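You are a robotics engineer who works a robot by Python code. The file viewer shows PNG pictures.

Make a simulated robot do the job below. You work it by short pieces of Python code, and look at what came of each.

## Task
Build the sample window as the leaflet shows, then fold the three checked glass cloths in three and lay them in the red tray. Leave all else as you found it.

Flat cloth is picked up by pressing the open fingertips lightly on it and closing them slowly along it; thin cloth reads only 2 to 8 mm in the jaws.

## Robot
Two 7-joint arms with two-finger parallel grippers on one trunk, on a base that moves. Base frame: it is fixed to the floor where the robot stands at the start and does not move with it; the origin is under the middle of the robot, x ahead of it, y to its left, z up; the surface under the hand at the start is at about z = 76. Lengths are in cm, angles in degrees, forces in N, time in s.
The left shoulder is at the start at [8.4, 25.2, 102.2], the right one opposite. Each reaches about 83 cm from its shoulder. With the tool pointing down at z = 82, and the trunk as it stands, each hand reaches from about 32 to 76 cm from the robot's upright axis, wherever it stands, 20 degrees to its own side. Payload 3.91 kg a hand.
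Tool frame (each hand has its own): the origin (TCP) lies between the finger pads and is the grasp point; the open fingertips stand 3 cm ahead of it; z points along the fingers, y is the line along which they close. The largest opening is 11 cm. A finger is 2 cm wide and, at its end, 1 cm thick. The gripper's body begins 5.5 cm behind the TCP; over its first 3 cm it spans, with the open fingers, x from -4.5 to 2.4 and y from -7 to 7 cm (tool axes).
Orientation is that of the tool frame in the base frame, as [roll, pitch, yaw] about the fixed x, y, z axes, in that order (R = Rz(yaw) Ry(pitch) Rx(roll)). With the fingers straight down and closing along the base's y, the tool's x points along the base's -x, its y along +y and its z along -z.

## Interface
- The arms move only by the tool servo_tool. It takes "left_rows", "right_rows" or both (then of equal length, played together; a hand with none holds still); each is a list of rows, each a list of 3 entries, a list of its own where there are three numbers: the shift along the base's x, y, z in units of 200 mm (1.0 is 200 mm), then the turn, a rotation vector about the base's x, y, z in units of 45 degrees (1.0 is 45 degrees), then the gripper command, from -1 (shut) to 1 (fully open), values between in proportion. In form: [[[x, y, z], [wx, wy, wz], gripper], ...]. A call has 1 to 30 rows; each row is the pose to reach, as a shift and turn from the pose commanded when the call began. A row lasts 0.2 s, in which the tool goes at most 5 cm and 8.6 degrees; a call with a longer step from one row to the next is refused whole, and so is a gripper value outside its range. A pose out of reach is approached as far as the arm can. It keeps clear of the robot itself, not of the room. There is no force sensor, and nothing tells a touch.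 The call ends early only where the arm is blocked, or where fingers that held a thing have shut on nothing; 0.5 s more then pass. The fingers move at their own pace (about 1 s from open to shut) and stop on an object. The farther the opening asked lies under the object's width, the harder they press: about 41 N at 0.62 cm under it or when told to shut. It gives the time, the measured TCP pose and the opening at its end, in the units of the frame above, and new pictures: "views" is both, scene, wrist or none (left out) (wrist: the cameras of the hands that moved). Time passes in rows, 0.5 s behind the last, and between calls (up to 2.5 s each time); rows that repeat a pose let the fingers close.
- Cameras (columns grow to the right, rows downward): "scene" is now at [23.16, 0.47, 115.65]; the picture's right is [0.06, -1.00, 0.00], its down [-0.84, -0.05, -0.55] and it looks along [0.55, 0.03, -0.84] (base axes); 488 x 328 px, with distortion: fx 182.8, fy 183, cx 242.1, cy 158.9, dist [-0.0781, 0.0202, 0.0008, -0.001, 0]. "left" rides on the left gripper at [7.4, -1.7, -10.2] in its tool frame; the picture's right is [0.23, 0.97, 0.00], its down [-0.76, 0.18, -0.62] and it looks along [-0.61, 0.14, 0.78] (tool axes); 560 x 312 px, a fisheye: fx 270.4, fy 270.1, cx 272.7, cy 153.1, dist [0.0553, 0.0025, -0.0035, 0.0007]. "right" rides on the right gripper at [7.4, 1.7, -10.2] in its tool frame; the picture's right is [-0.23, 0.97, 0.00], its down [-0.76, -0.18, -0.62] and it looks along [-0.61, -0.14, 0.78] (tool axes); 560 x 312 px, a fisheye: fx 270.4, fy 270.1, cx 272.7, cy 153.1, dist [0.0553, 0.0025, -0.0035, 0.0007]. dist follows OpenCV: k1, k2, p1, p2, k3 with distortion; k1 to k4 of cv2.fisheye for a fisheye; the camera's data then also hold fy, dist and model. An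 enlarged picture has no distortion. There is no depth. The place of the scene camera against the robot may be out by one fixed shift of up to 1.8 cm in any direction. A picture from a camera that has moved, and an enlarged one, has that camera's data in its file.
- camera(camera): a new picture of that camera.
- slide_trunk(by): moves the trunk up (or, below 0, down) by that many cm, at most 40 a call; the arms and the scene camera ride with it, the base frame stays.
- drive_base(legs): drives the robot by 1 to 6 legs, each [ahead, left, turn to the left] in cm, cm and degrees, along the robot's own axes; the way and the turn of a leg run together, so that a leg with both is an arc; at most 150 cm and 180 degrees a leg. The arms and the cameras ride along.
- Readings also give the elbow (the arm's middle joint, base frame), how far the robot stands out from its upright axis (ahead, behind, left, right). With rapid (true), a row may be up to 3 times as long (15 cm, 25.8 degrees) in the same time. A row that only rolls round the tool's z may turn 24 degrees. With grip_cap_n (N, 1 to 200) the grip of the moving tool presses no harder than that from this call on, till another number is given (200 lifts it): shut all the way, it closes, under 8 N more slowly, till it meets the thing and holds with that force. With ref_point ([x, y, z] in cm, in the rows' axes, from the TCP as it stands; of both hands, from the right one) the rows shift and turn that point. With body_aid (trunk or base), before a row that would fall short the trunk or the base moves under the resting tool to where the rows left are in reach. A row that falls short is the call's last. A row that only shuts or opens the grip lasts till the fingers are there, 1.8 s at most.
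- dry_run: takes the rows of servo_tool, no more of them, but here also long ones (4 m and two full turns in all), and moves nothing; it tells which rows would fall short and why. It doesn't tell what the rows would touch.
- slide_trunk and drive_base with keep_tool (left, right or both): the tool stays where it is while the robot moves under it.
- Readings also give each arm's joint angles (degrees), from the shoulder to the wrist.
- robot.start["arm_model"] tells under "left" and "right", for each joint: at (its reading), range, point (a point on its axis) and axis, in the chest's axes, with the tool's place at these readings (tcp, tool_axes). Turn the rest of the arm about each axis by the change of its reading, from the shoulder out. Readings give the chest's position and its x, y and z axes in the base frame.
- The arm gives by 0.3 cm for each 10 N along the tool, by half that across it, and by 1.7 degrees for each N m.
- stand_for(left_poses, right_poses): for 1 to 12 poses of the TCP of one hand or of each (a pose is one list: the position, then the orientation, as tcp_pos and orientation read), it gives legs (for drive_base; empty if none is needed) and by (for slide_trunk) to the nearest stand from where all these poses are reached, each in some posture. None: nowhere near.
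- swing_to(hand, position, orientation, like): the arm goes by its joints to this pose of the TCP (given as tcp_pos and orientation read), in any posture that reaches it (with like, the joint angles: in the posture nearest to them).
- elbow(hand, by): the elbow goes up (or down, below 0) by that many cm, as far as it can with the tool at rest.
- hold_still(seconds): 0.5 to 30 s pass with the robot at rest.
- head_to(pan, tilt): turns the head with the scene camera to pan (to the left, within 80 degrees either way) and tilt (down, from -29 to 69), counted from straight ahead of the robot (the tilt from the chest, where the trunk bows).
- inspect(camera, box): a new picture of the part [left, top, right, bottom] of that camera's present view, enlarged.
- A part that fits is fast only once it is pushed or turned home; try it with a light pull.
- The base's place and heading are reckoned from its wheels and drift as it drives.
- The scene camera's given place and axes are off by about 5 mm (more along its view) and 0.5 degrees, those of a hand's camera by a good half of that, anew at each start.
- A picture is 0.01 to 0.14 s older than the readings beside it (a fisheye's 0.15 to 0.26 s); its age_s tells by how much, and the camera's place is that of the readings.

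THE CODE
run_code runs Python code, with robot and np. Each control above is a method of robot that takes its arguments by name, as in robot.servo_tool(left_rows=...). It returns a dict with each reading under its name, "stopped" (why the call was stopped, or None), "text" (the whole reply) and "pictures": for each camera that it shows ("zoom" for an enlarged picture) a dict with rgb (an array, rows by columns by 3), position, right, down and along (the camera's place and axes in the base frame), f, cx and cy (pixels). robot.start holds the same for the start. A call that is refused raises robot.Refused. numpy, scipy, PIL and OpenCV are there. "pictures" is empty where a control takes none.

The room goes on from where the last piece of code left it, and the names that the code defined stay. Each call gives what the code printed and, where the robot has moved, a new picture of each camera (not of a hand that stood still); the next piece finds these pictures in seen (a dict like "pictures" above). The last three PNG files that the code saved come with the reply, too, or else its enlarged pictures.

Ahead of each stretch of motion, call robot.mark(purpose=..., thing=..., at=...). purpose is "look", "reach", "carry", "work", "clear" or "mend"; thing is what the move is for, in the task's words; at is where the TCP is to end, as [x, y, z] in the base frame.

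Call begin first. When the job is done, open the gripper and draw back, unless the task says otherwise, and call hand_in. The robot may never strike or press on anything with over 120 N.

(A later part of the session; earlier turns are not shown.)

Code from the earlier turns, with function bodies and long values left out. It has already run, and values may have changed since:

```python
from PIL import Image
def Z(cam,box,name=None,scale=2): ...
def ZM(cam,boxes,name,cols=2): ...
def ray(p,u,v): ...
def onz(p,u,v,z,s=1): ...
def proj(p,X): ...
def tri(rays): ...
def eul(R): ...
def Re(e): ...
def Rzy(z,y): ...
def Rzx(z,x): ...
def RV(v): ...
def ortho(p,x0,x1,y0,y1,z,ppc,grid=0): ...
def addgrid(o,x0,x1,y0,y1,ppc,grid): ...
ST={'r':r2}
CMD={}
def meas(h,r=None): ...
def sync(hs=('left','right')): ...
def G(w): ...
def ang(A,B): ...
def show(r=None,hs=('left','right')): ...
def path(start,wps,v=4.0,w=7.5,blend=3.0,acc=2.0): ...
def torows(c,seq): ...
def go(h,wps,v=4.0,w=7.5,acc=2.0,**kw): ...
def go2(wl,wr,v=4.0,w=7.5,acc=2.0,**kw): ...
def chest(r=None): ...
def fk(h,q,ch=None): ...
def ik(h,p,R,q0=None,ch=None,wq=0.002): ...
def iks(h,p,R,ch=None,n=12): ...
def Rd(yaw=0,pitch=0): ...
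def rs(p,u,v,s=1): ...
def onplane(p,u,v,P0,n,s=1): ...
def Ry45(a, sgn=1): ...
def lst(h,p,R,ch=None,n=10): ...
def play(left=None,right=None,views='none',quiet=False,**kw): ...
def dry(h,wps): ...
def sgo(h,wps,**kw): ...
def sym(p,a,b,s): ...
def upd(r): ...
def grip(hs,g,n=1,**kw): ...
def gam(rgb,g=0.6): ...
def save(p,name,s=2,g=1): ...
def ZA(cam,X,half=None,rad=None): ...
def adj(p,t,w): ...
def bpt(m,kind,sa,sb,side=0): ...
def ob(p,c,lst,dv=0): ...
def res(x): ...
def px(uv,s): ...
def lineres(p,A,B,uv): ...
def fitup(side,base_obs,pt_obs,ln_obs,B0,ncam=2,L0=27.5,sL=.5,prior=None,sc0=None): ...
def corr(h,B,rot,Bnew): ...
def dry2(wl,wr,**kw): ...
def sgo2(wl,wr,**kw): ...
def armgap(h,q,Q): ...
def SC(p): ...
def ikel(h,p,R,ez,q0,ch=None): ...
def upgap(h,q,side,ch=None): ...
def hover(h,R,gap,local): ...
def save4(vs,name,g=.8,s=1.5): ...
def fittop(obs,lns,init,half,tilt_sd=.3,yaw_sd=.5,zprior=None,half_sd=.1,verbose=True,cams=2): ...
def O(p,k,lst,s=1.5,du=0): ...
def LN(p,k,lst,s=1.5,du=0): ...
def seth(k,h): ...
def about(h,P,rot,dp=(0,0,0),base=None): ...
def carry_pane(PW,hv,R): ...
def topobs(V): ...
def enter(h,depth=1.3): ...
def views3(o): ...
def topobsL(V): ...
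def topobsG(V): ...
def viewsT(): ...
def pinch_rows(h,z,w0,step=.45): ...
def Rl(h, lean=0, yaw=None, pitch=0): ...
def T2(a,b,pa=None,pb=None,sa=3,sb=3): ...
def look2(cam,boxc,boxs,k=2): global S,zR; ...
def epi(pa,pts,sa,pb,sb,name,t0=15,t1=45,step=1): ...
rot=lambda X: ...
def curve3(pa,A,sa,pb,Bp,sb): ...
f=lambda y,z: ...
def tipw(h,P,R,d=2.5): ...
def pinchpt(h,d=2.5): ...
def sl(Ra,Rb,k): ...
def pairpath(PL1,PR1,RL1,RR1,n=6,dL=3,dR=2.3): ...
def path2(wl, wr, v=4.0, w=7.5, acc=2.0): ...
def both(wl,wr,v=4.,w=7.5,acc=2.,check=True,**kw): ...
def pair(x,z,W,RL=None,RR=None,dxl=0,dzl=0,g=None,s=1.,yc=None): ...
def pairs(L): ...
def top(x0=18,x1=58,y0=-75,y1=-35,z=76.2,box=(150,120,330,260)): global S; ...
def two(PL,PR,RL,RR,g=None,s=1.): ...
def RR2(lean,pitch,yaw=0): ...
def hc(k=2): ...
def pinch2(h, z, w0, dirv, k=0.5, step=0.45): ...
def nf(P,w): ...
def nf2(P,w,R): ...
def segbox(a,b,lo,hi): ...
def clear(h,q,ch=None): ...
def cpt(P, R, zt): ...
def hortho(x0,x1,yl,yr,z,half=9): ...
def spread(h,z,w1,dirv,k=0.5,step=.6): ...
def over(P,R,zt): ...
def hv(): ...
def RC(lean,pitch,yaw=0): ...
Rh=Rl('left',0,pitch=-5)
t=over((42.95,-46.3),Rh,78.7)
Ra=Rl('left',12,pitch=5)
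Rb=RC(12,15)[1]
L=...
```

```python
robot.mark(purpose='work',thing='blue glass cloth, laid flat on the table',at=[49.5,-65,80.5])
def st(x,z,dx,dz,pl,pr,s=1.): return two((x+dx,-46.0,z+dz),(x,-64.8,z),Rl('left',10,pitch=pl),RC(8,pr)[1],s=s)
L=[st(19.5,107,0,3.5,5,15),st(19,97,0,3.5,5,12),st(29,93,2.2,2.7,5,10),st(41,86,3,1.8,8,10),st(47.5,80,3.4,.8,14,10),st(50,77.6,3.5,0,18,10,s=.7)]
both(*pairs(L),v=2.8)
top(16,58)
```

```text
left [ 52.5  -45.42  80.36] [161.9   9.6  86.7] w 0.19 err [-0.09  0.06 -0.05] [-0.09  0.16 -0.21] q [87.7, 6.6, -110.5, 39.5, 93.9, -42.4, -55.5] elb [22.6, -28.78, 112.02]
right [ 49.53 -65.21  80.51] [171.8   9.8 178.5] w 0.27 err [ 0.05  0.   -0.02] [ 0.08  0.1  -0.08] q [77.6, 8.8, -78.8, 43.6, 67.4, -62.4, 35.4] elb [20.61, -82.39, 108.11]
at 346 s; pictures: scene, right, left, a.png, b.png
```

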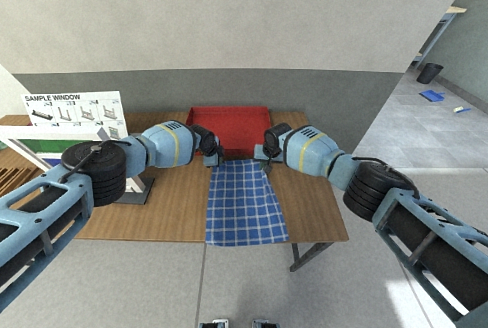

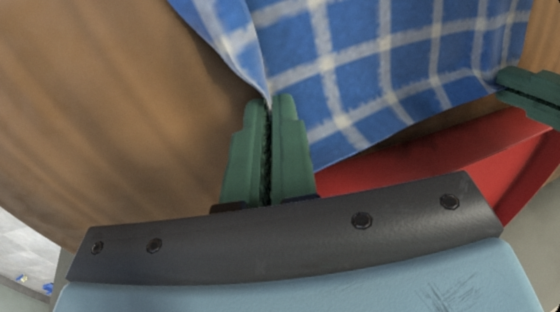

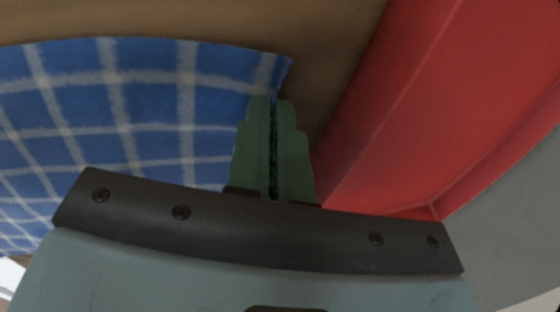

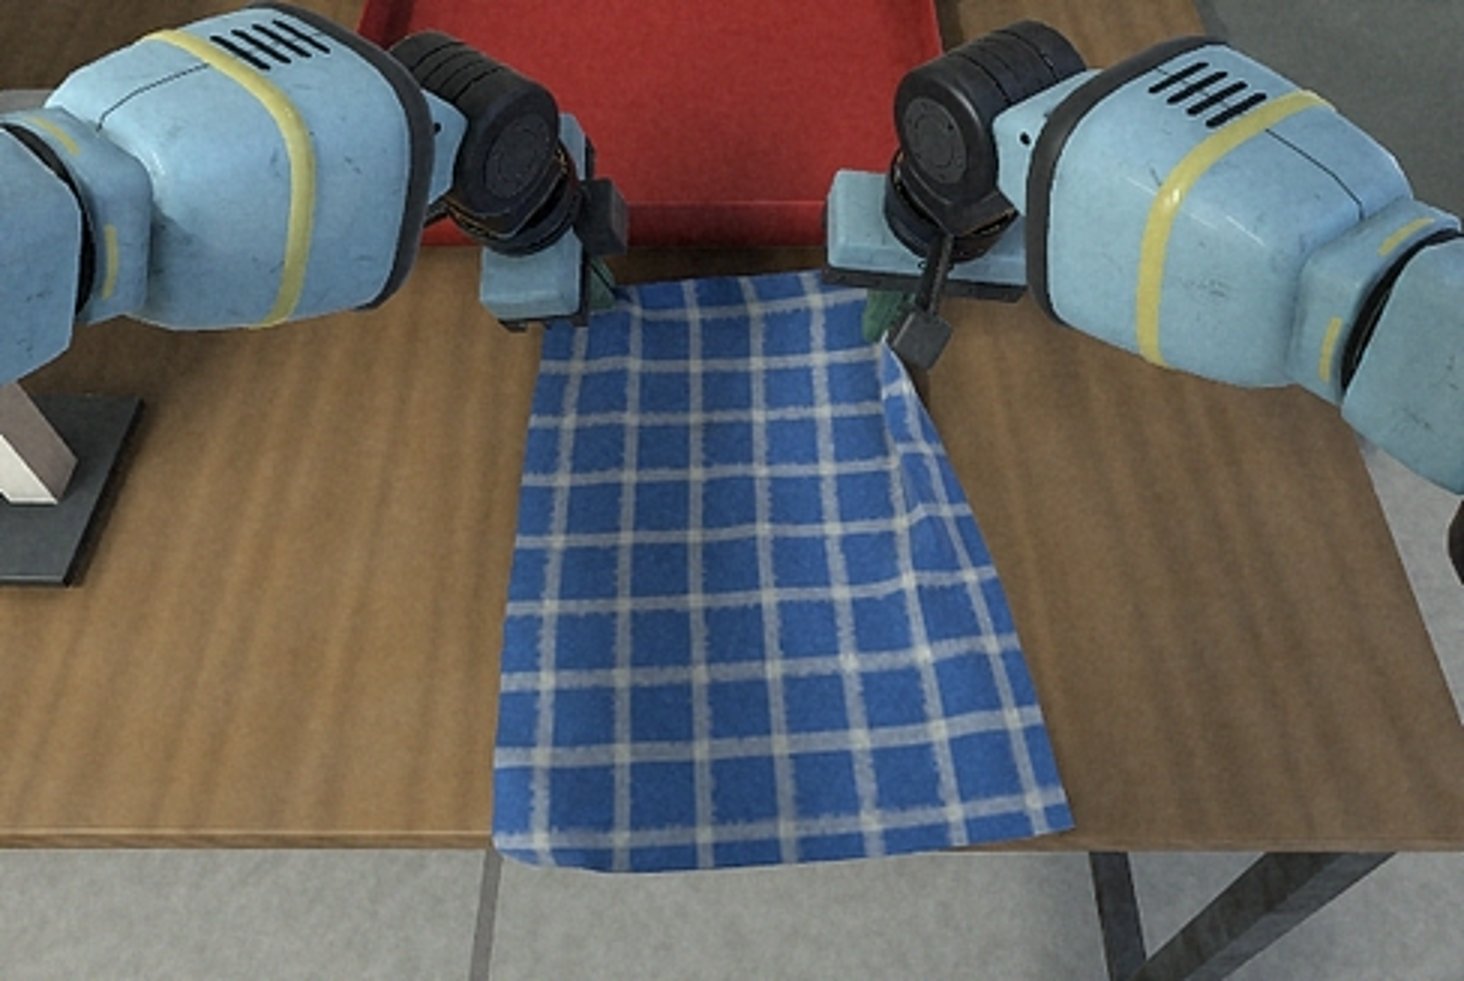

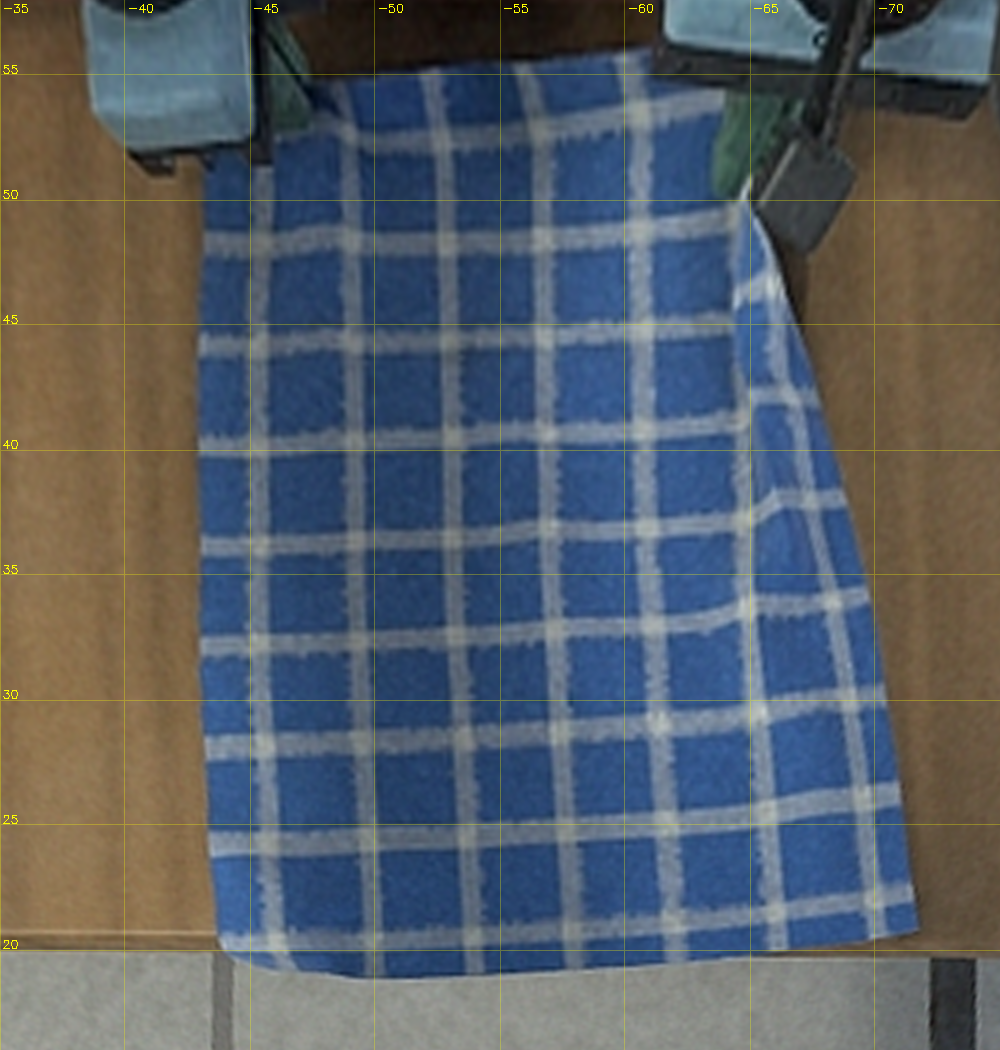

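```python
robot.mark(purpose='clear',thing='blue glass cloth',at=[32,-68.3,83])
pL,RL_=CMD['left'][:2];pR,RR_=CMD['right'][:2]
play(left=[(pL+[.4,0,0],RL_,G(1.4)),(pL+[.9,0,0],RL_,G(2.6))],right=[(pR+[0,-.6,.3],RR_,G(1.6)),(pR+[0,-1.4,.6],RR_,G(3.4))],quiet=True)
Ra,Rb=RR2(0,0,3)
robot.mark(purpose='reach',thing='side edges of the blue glass cloth at one third',at=[32,-68.3,82.5])
both([(pL+[1.5,0,4.5],None,G(3.6)),((40,-45,86),sl(RL_,Ra,.7),G(3.6)),((30.0,-44.8,82.5),Ra,G(3.6))],
     [(pR+[0,-2,4.8],None,G(3.6)),((41,-68,86),sl(RR_,Rb,.6),G(3.6)),((32,-68.3,82.5),Rb,G(3.6))],v=3.2)
top(16,58);
pl=robot.camera(camera='left')['pictures']['left'];pr_=robot.camera(camera='right')['pictures']['right']
Image.fromarray(np.hstack([gam(ortho(pl,17,58,-54,-38,76.1,25,1),.7),ortho(pr_,17,58,-75,-59,76.1,25,1)])).save('c.png')
```

```text
left [ 29.94 -44.75  82.45] [179.9   0.2  93.2] w 3.57 err [-0.06  0.05 -0.05] [-0.19 -0.11  0.2 ] q [102.6, 20.0, -125.7, 97.3, 81.9, -54.1, -5.9] elb [23.11, -20.8, 119.71]
right [ 32.02 -68.3   82.51] [-179.9   -0.1  -87. ] w 3.69 err [0.02 0.   0.01] [-0.09 -0.11  0.  ] q [80.8, 30.3, -94.4, 94.4, 67.2, -75.7, -25.4] elb [18.2, -94.51, 110.2]
at 351 s; pictures: scene, right, left, a.png, b.png, c.png
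```

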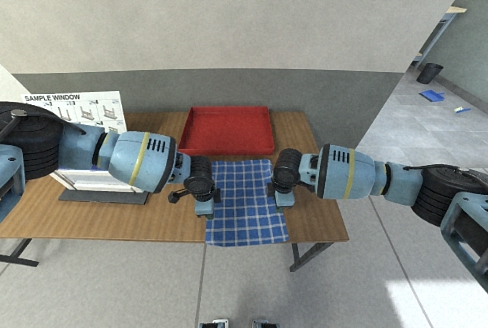

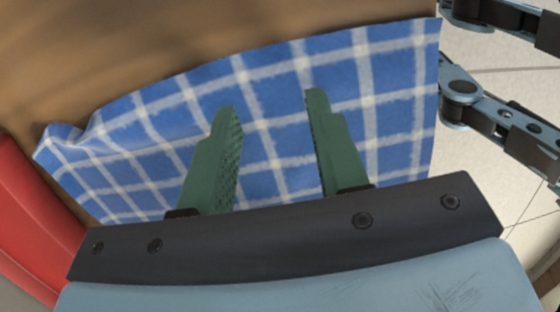

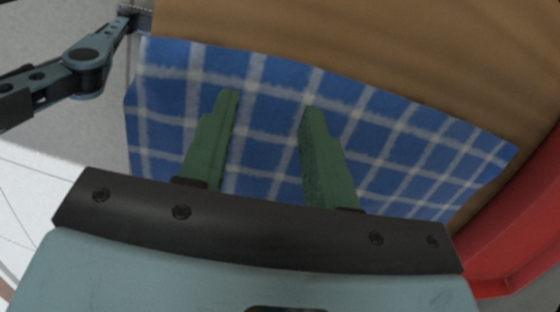

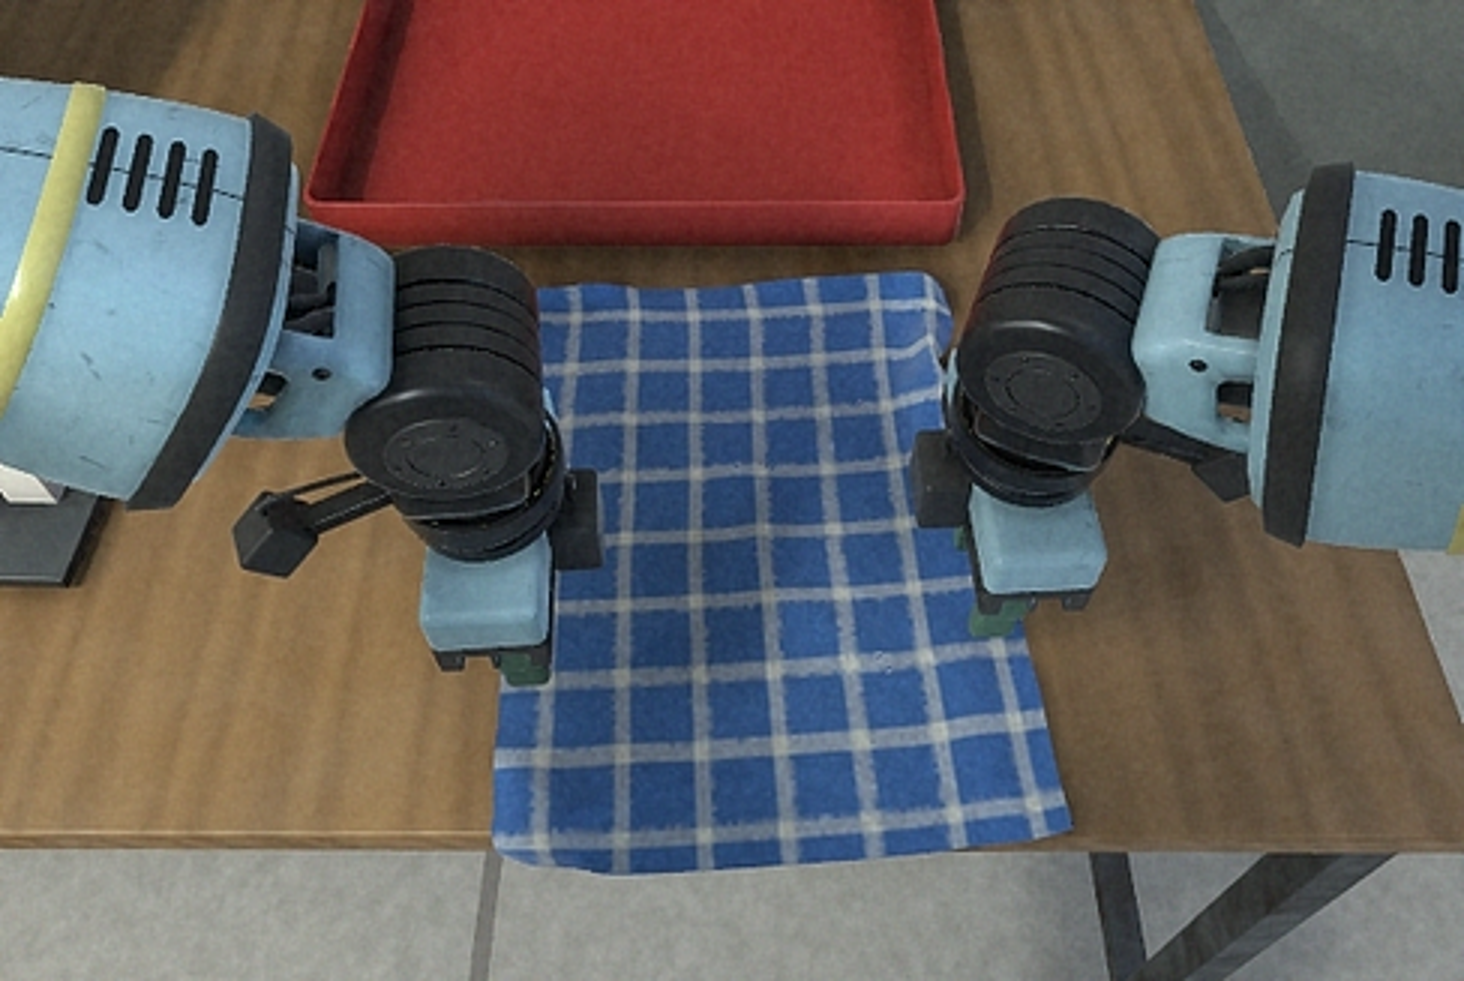

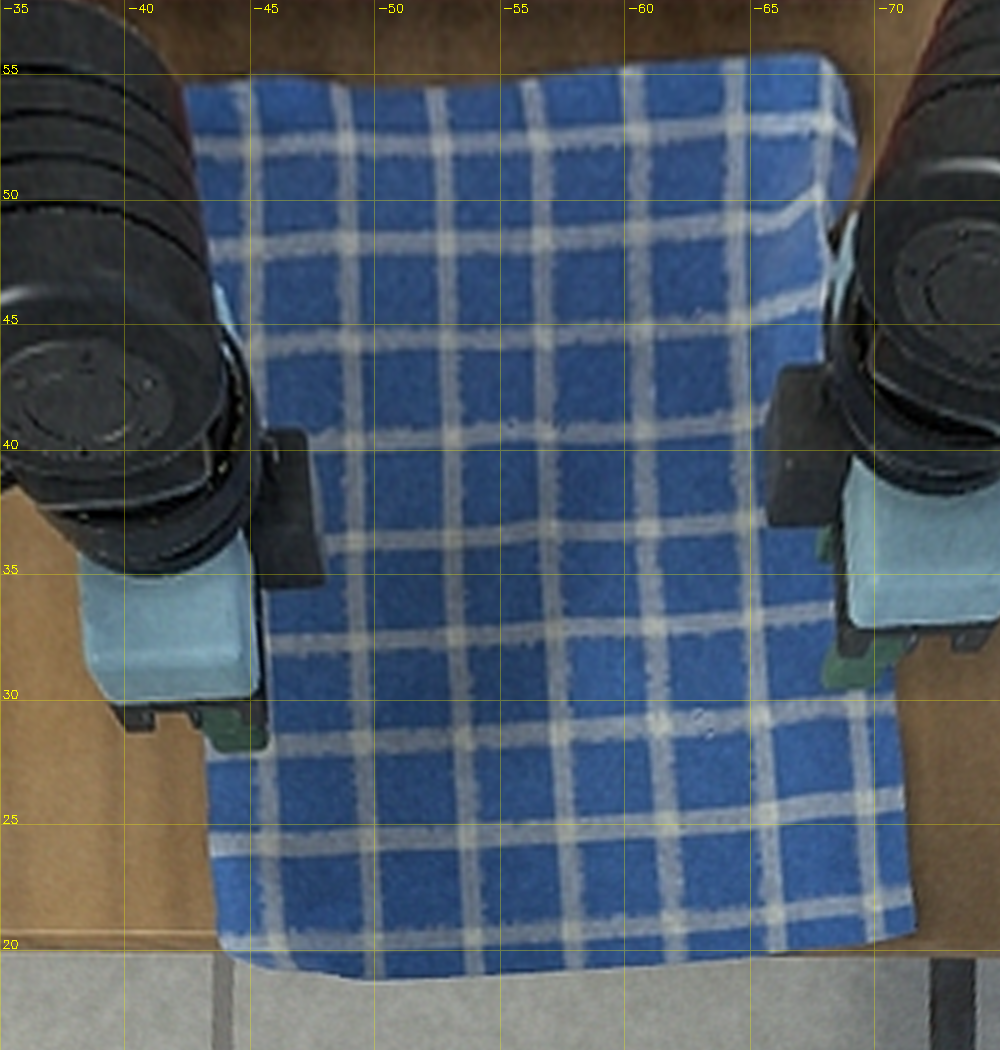

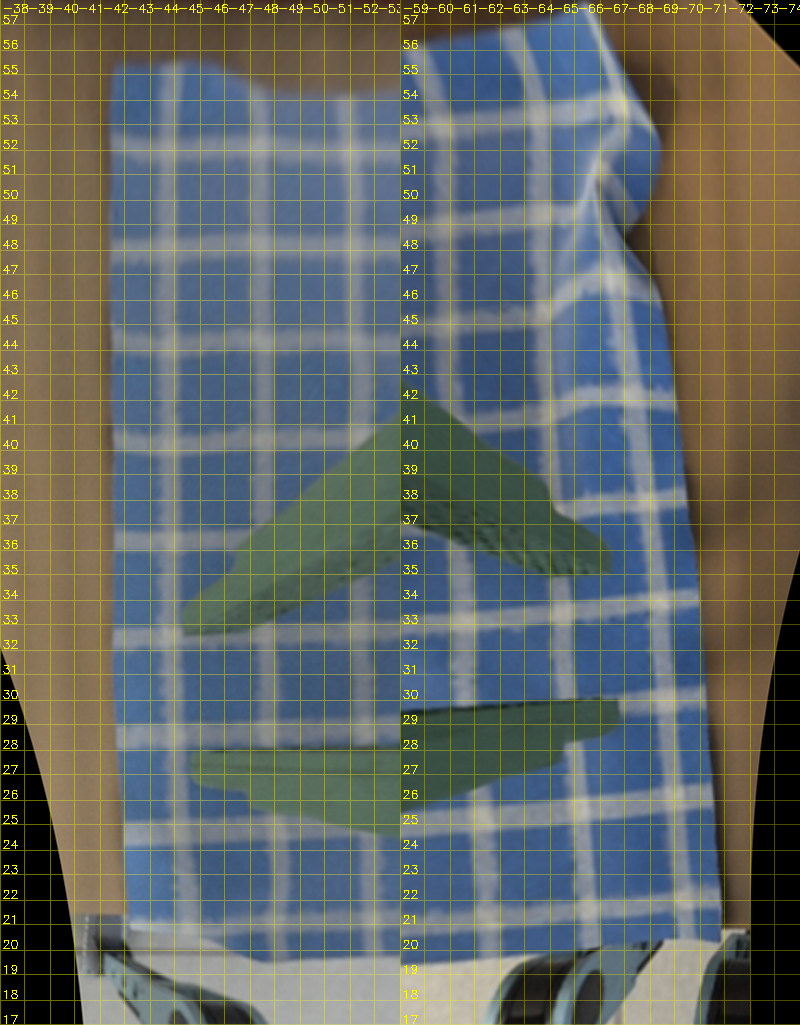

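```python
tl=np.array([30.3,-44.5,78.65]);tr=np.array([31.7,-69.4,78.85])
robot.mark(purpose='reach',thing='side edges of the blue glass cloth at one third',at=list(tr))
both([(tl+[0,0,1.5],Ra,G(3.4)),(tl,Ra,G(3.4),.5)],[(tr+[0,0,1.5],Rb,G(3.4)),(tr,Rb,G(3.4))],v=2.5)
el=meas('left')[0][2]-78.65;er=meas('right')[0][2]-78.85;print(el,er)
zl_=78.65-max(0,.2-el);zr_=78.85-max(0,.25-er)
play(left=pinch2('left',zl_,3.4,[0,0,0]),right=pinch2('right',zr_,3.4,[0,0,0]))
hc();
```

```text
left [ 30.32 -44.44  78.87] [179.8   0.1  93.2] w 3.31 err [0.02 0.06 0.22] [-0.09 -0.21  0.2 ] q [97.9, 18.6, -126.5, 91.8, 80.0, -51.8, -7.7] elb [22.9, -21.61, 117.21]
right [ 31.73 -69.33  79.04] [-179.9   -0.1  -86.9] w 3.38 err [0.03 0.07 0.19] [-0.09 -0.11  0.1 ] q [78.2, 30.2, -96.6, 91.0, 65.4, -71.4, -27.2] elb [17.51, -94.39, 109.0]
0.21999999999999886 0.19000000000001194
left [ 30.28 -44.46  78.87] [179.7   0.2  93.2] w 0.0 err [-0.02  0.04  0.22] [-0.18 -0.31  0.2 ] q [97.9, 18.7, -126.4, 92.0, 79.8, -51.8, -7.4] elb [22.9, -21.51, 117.21]
right [ 31.76 -69.3   79.04] [-179.8    0.   -87.2] w 0.19 err [0.06 0.1  0.25] [ 0.01 -0.2  -0.2 ] q [78.2, 30.2, -96.4, 91.1, 65.3, -71.4, -26.8] elb [17.51, -94.39, 109.0]
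at 360 s; pictures: scene, right, left, c.png
```

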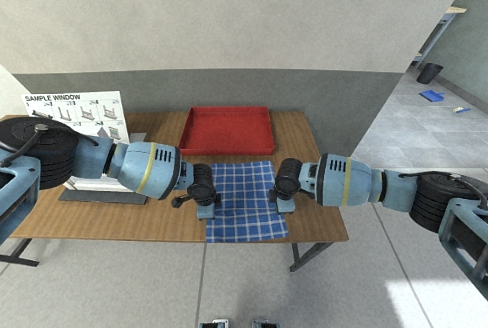

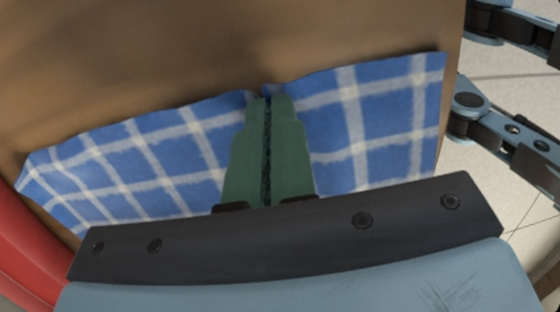

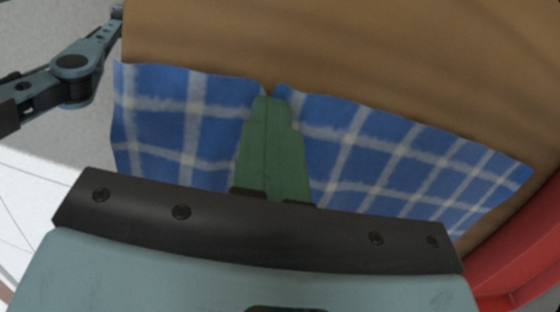

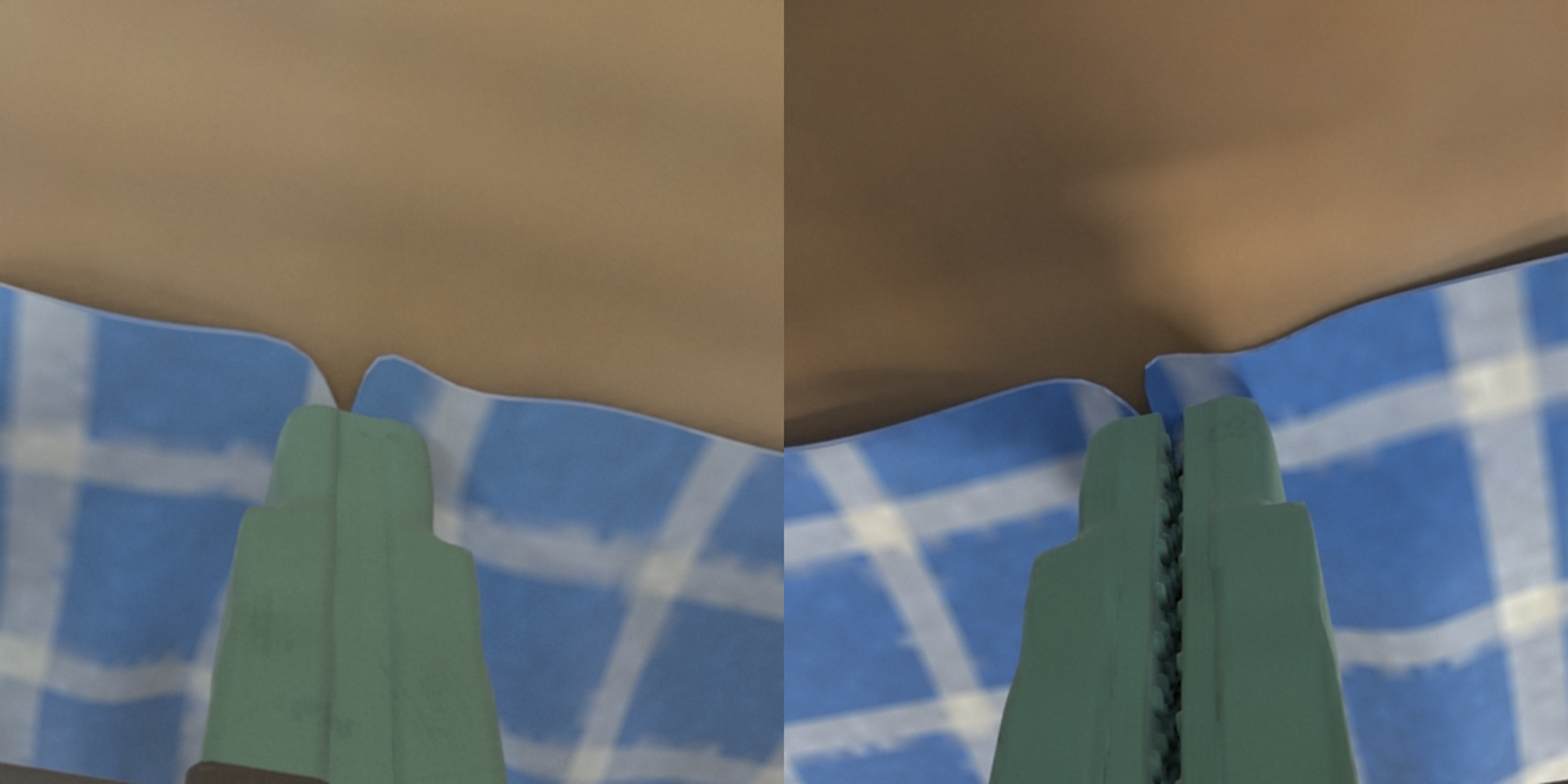

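```python
robot.mark(purpose='work',thing='blue glass cloth, first fold',at=[32,-69.4,83])
both([(tl+[0.3,0,4.2],None,None,.6)],[(tr+[0.3,0,4.2],None,None)],v=2.5)
hc();top(16,58)
```

```text
left [ 30.57 -44.47  82.83] [179.8   0.2  93.3] w 0.0 err [-0.03  0.03 -0.02] [-0.19 -0.21  0.3 ] q [102.7, 20.4, -125.3, 96.5, 82.7, -54.4, -7.3] elb [22.99, -20.6, 120.0]
right [ 32.05 -69.35  83.07] [-179.8    0.   -87.2] w 0.19 err [0.05 0.05 0.02] [ 0.01 -0.2  -0.2 ] q [81.3, 32.0, -94.5, 95.6, 67.8, -75.6, -25.9] elb [17.8, -95.4, 110.8]
at 361 s; pictures: scene, right, left, c.png, a.png, b.png
```

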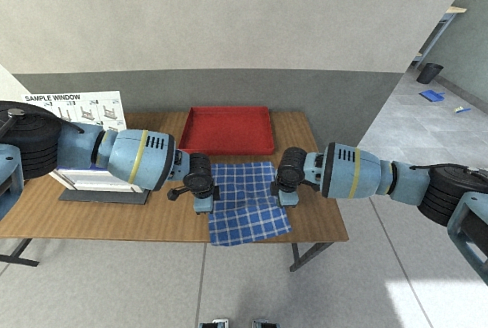

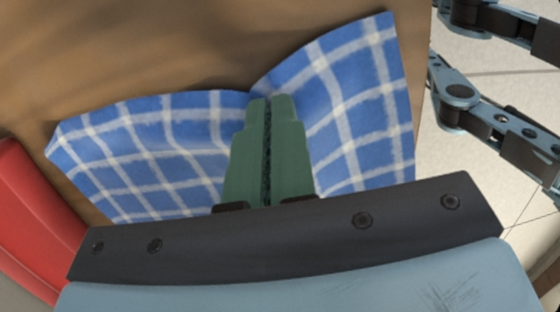

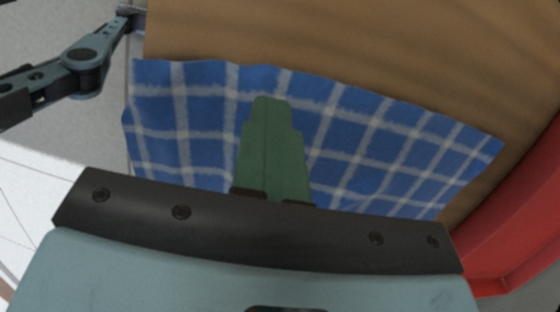

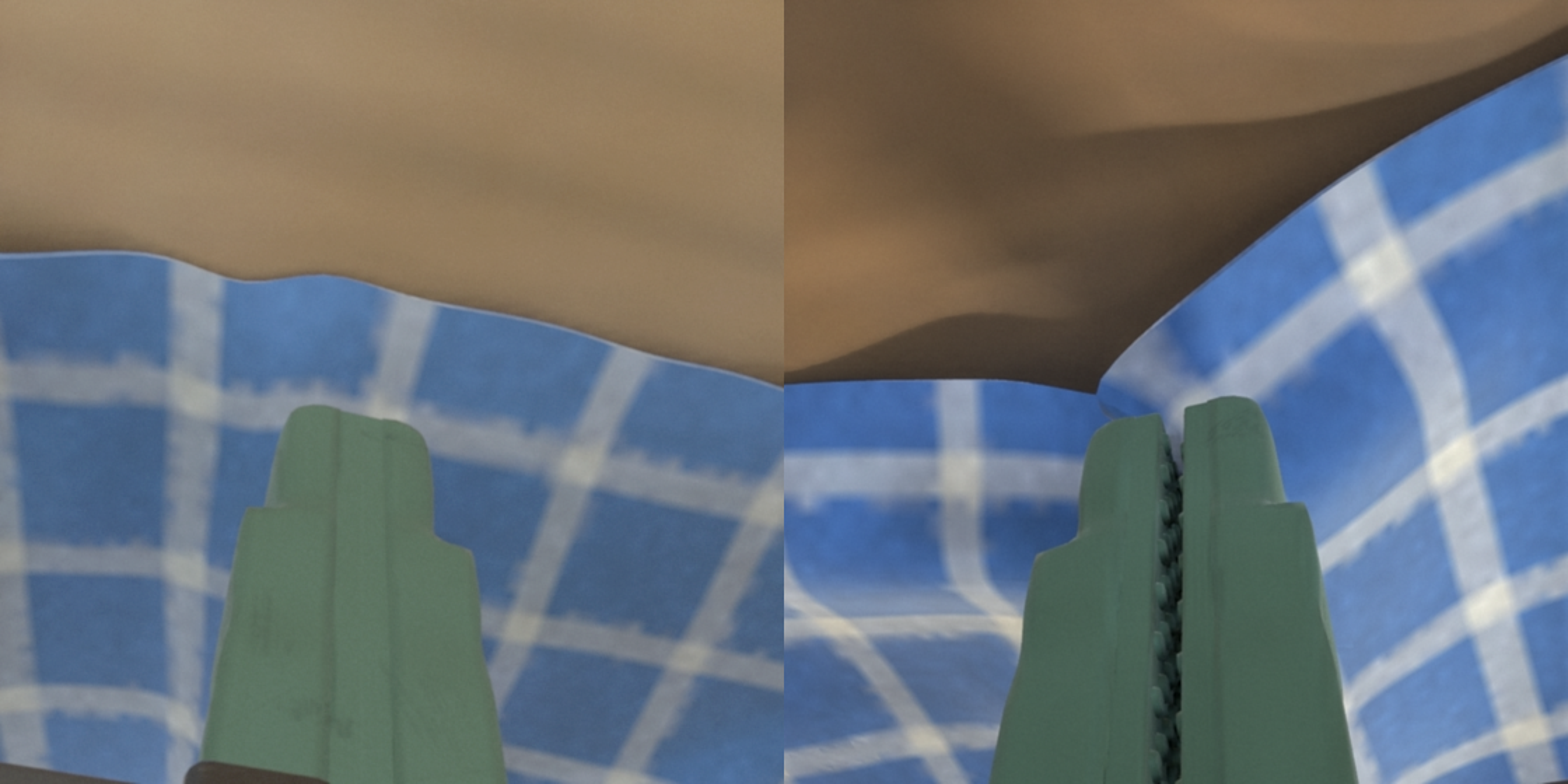

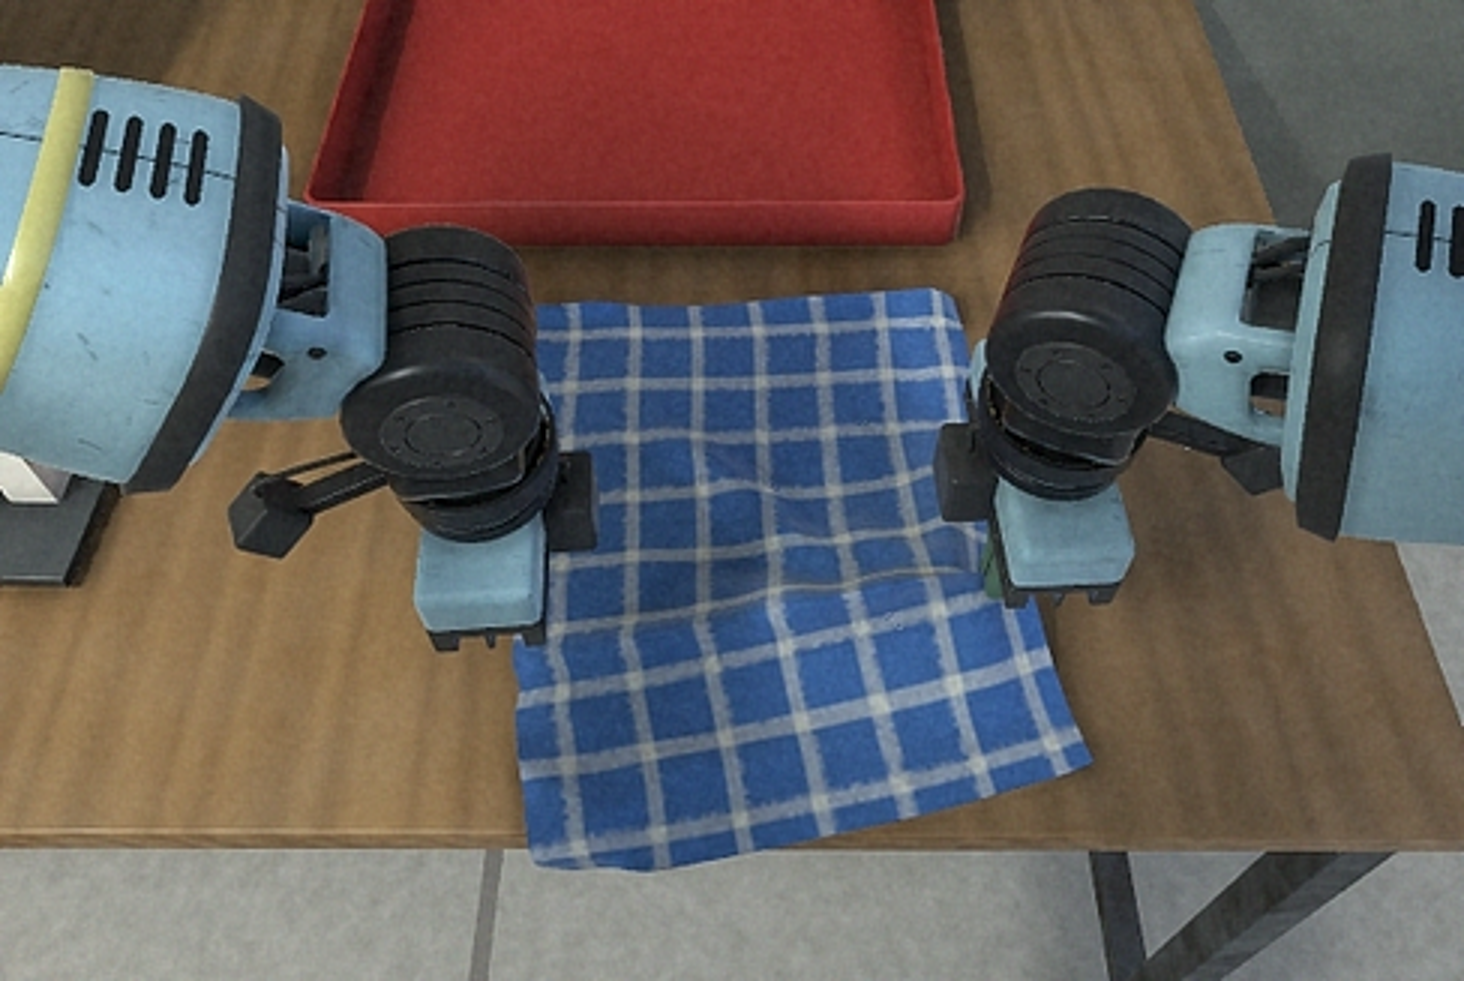

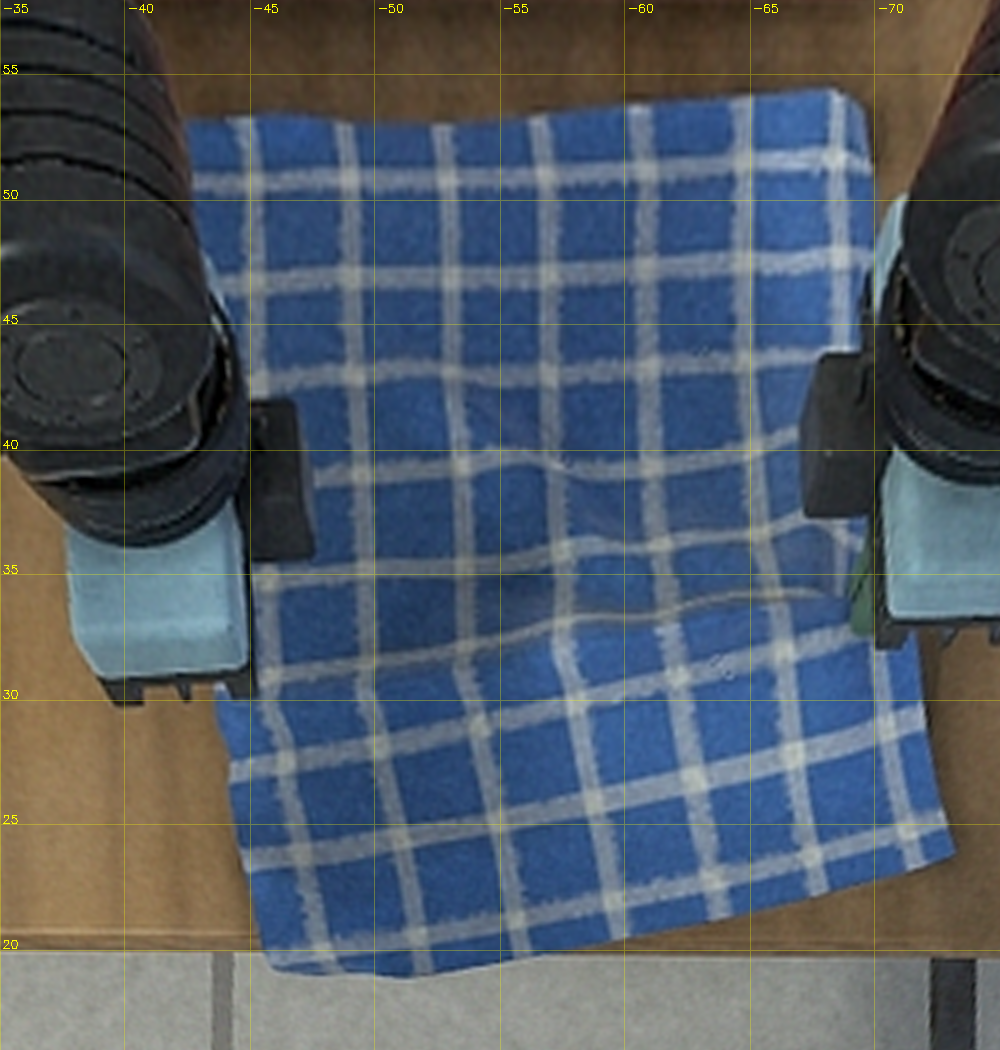

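```python
pl=robot.camera(camera='left')['pictures']['left']
Image.fromarray(gam(ortho(pl,18,42,-56,-38,76.1,45,1),.7)).save('c.png')
```

```text
at 361 s; pictures: c.png
```

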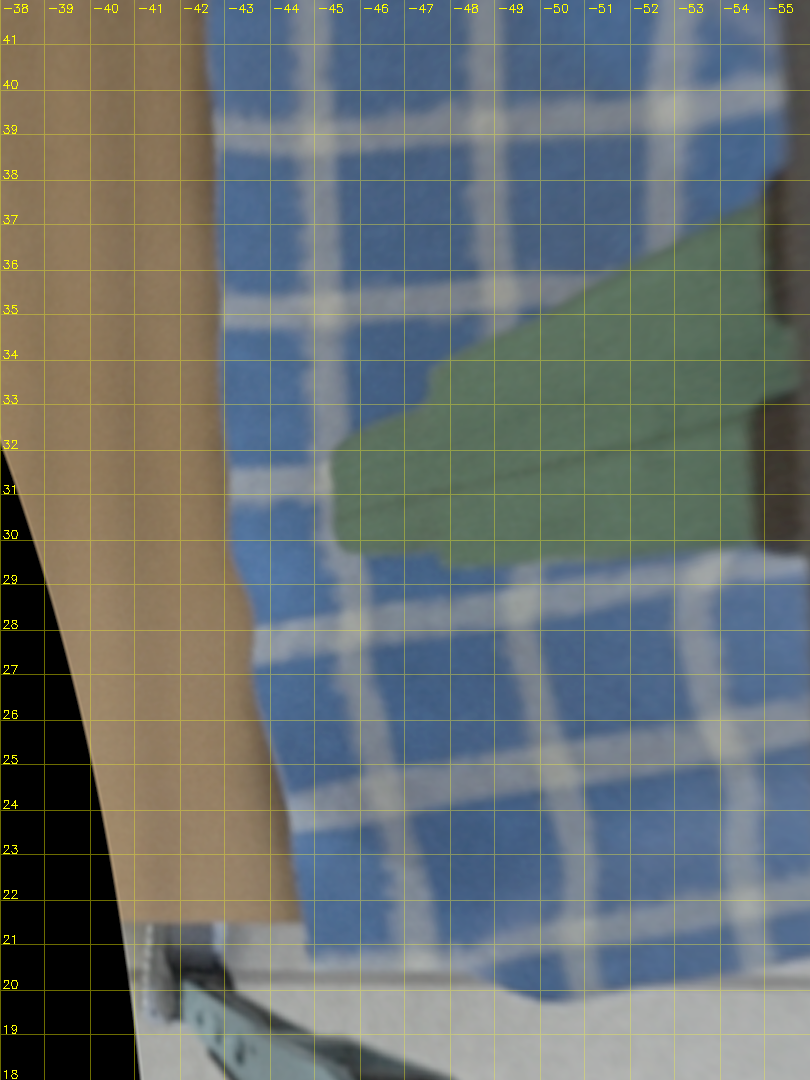

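```python
tl=np.array([29.45,-45.1,78.62]);Ra=RR2(0,0,5)[0]
robot.mark(purpose='mend',thing='left side edge of the blue glass cloth',at=list(tl))
both([(tl+[0,0,1.8],Ra,G(4.6)),(tl,Ra,G(4.6),.5)],[(tr+[0,0,2.5],None,None),(tr+[0,0,2],None,None)],v=2.5)
play(left=pinch2('left',78.62,4.6,[0,0,0],step=.42))
hc();
```

```text
left [ 29.44 -45.03  78.87] [179.7   0.   94.9] w 4.64 err [-0.01  0.07  0.25] [ 0.03 -0.3  -0.1 ] q [97.5, 18.2, -126.3, 93.1, 78.6, -52.3, -3.6] elb [22.89, -21.81, 117.11]
right [ 31.67 -69.36  80.92] [-179.8    0.   -87.2] w 0.19 err [-0.03  0.04  0.07] [ 0.01 -0.2  -0.2 ] q [79.1, 31.3, -95.2, 93.6, 66.0, -73.6, -26.3] elb [17.51, -94.99, 109.69]
left [ 29.52 -45.13  78.85] [179.7   0.2  94.7] w 0.27 err [ 0.07 -0.03  0.23] [-0.17 -0.32 -0.3 ] q [98.2, 17.8, -127.2, 93.2, 79.2, -51.4, -3.6] elb [23.0, -22.01, 117.4]
at 367 s; pictures: scene, right, left, c.png
```

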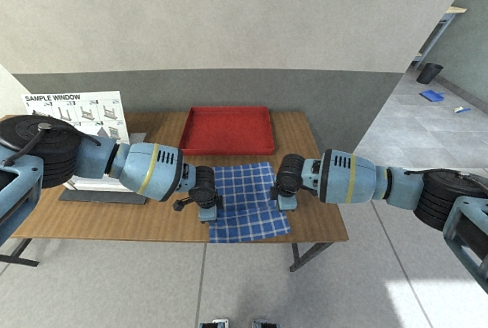

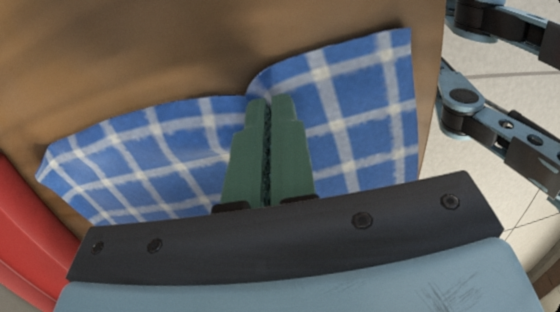

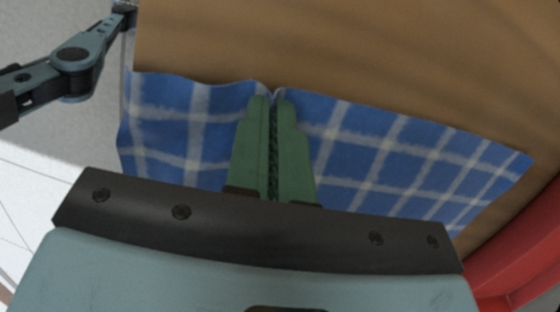

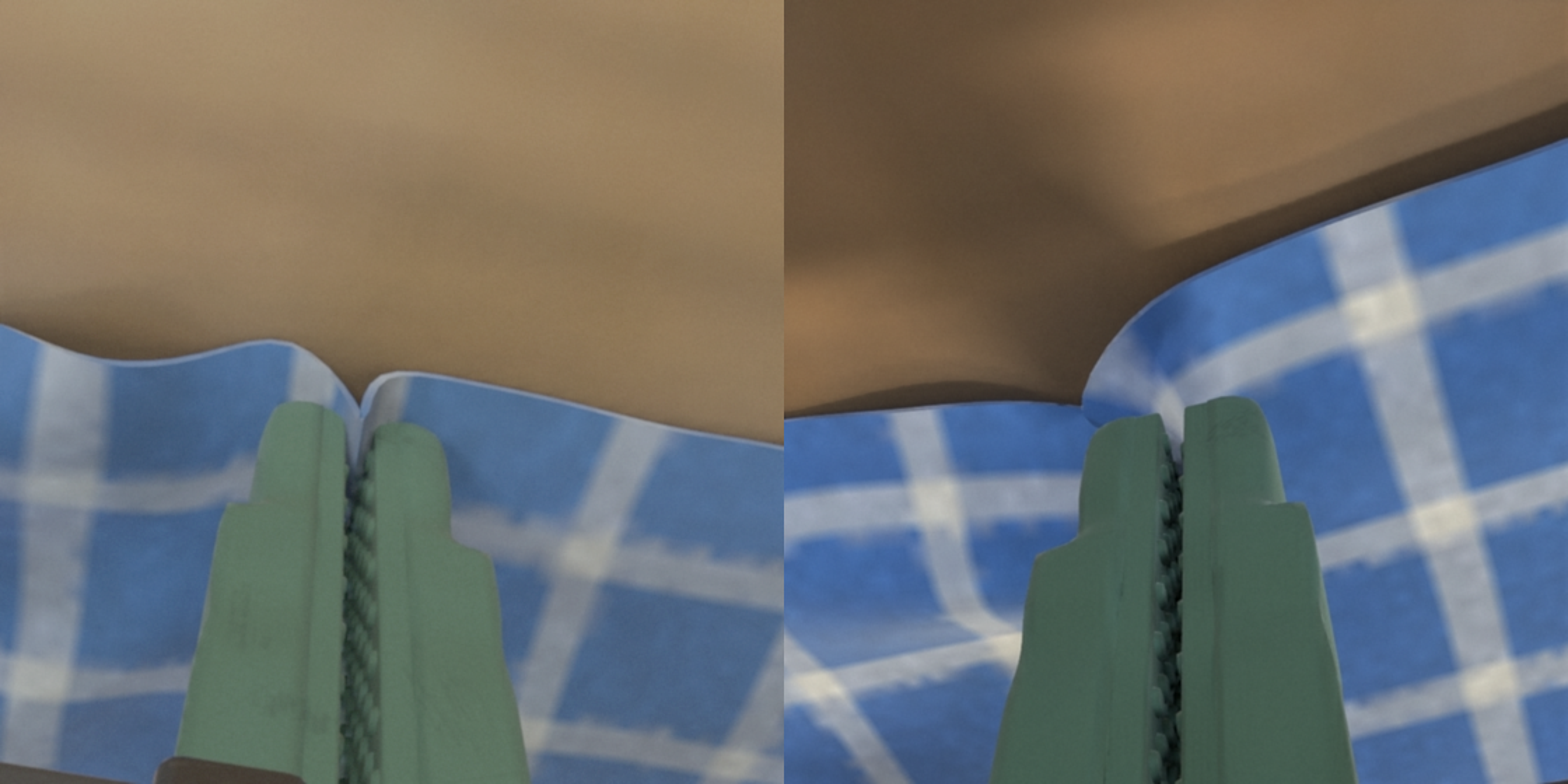

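```python
robot.mark(purpose='work',thing='blue glass cloth, first fold',at=[53,-66,109])
W=24.2
def sym(x,z,yc,pitch,lean=8,s=1.,g=None,dx=0,w=None):
    w=W if w is None else w
    return two((x+dx/2,yc+w/2,z),(x-dx/2,yc-w/2,z),*RR2(lean,pitch),g=g,s=s)
L=[two((31,-45.1,81),(32.5,-69.3,81.5),*RR2(3,0,3),s=.8),sym(38,92,-57,5),sym(46,102,-56,14),sym(54,106.5,-54.5,25)]
both(*pairs(L),v=3)
top(box=(150,70,340,230));hv()
c0,C0=chest()
for dx in (0,10,15,20,24): print(dx,clear('left',ST['r']['left_joint angles'],(c0+[dx,0,0],C0)))
```

```text
left [ 52.72 -41.89 109.17] [154.9   7.2  86.5] w 0.27 err [-0.02  0.09 -0.02] [ 0.05  0.11 -0.12] q [120.1, 23.8, -110.2, 74.0, 93.3, -58.5, -40.2] elb [21.81, -19.0, 130.2]
right [ 52.74 -66.94 109.24] [-154.5    7.   -86.6] w 0.19 err [-0.    0.08  0.05] [-0.23 -0.3  -0.03] q [103.6, 23.0, -81.7, 72.6, 72.8, -74.7, -41.9] elb [22.38, -90.61, 122.57]
0 [np.float64(23.4), np.float64(35.3)]
10 [np.float64(22.2), np.float64(35.1)]
15 [np.float64(22.2), np.float64(33.2)]
20 [np.float64(21.2), np.float64(31.6)]
24 [np.float64(20.5), np.float64(30.6)]
at 373 s; pictures: scene, right, left, a.png, b.png, c.png
```

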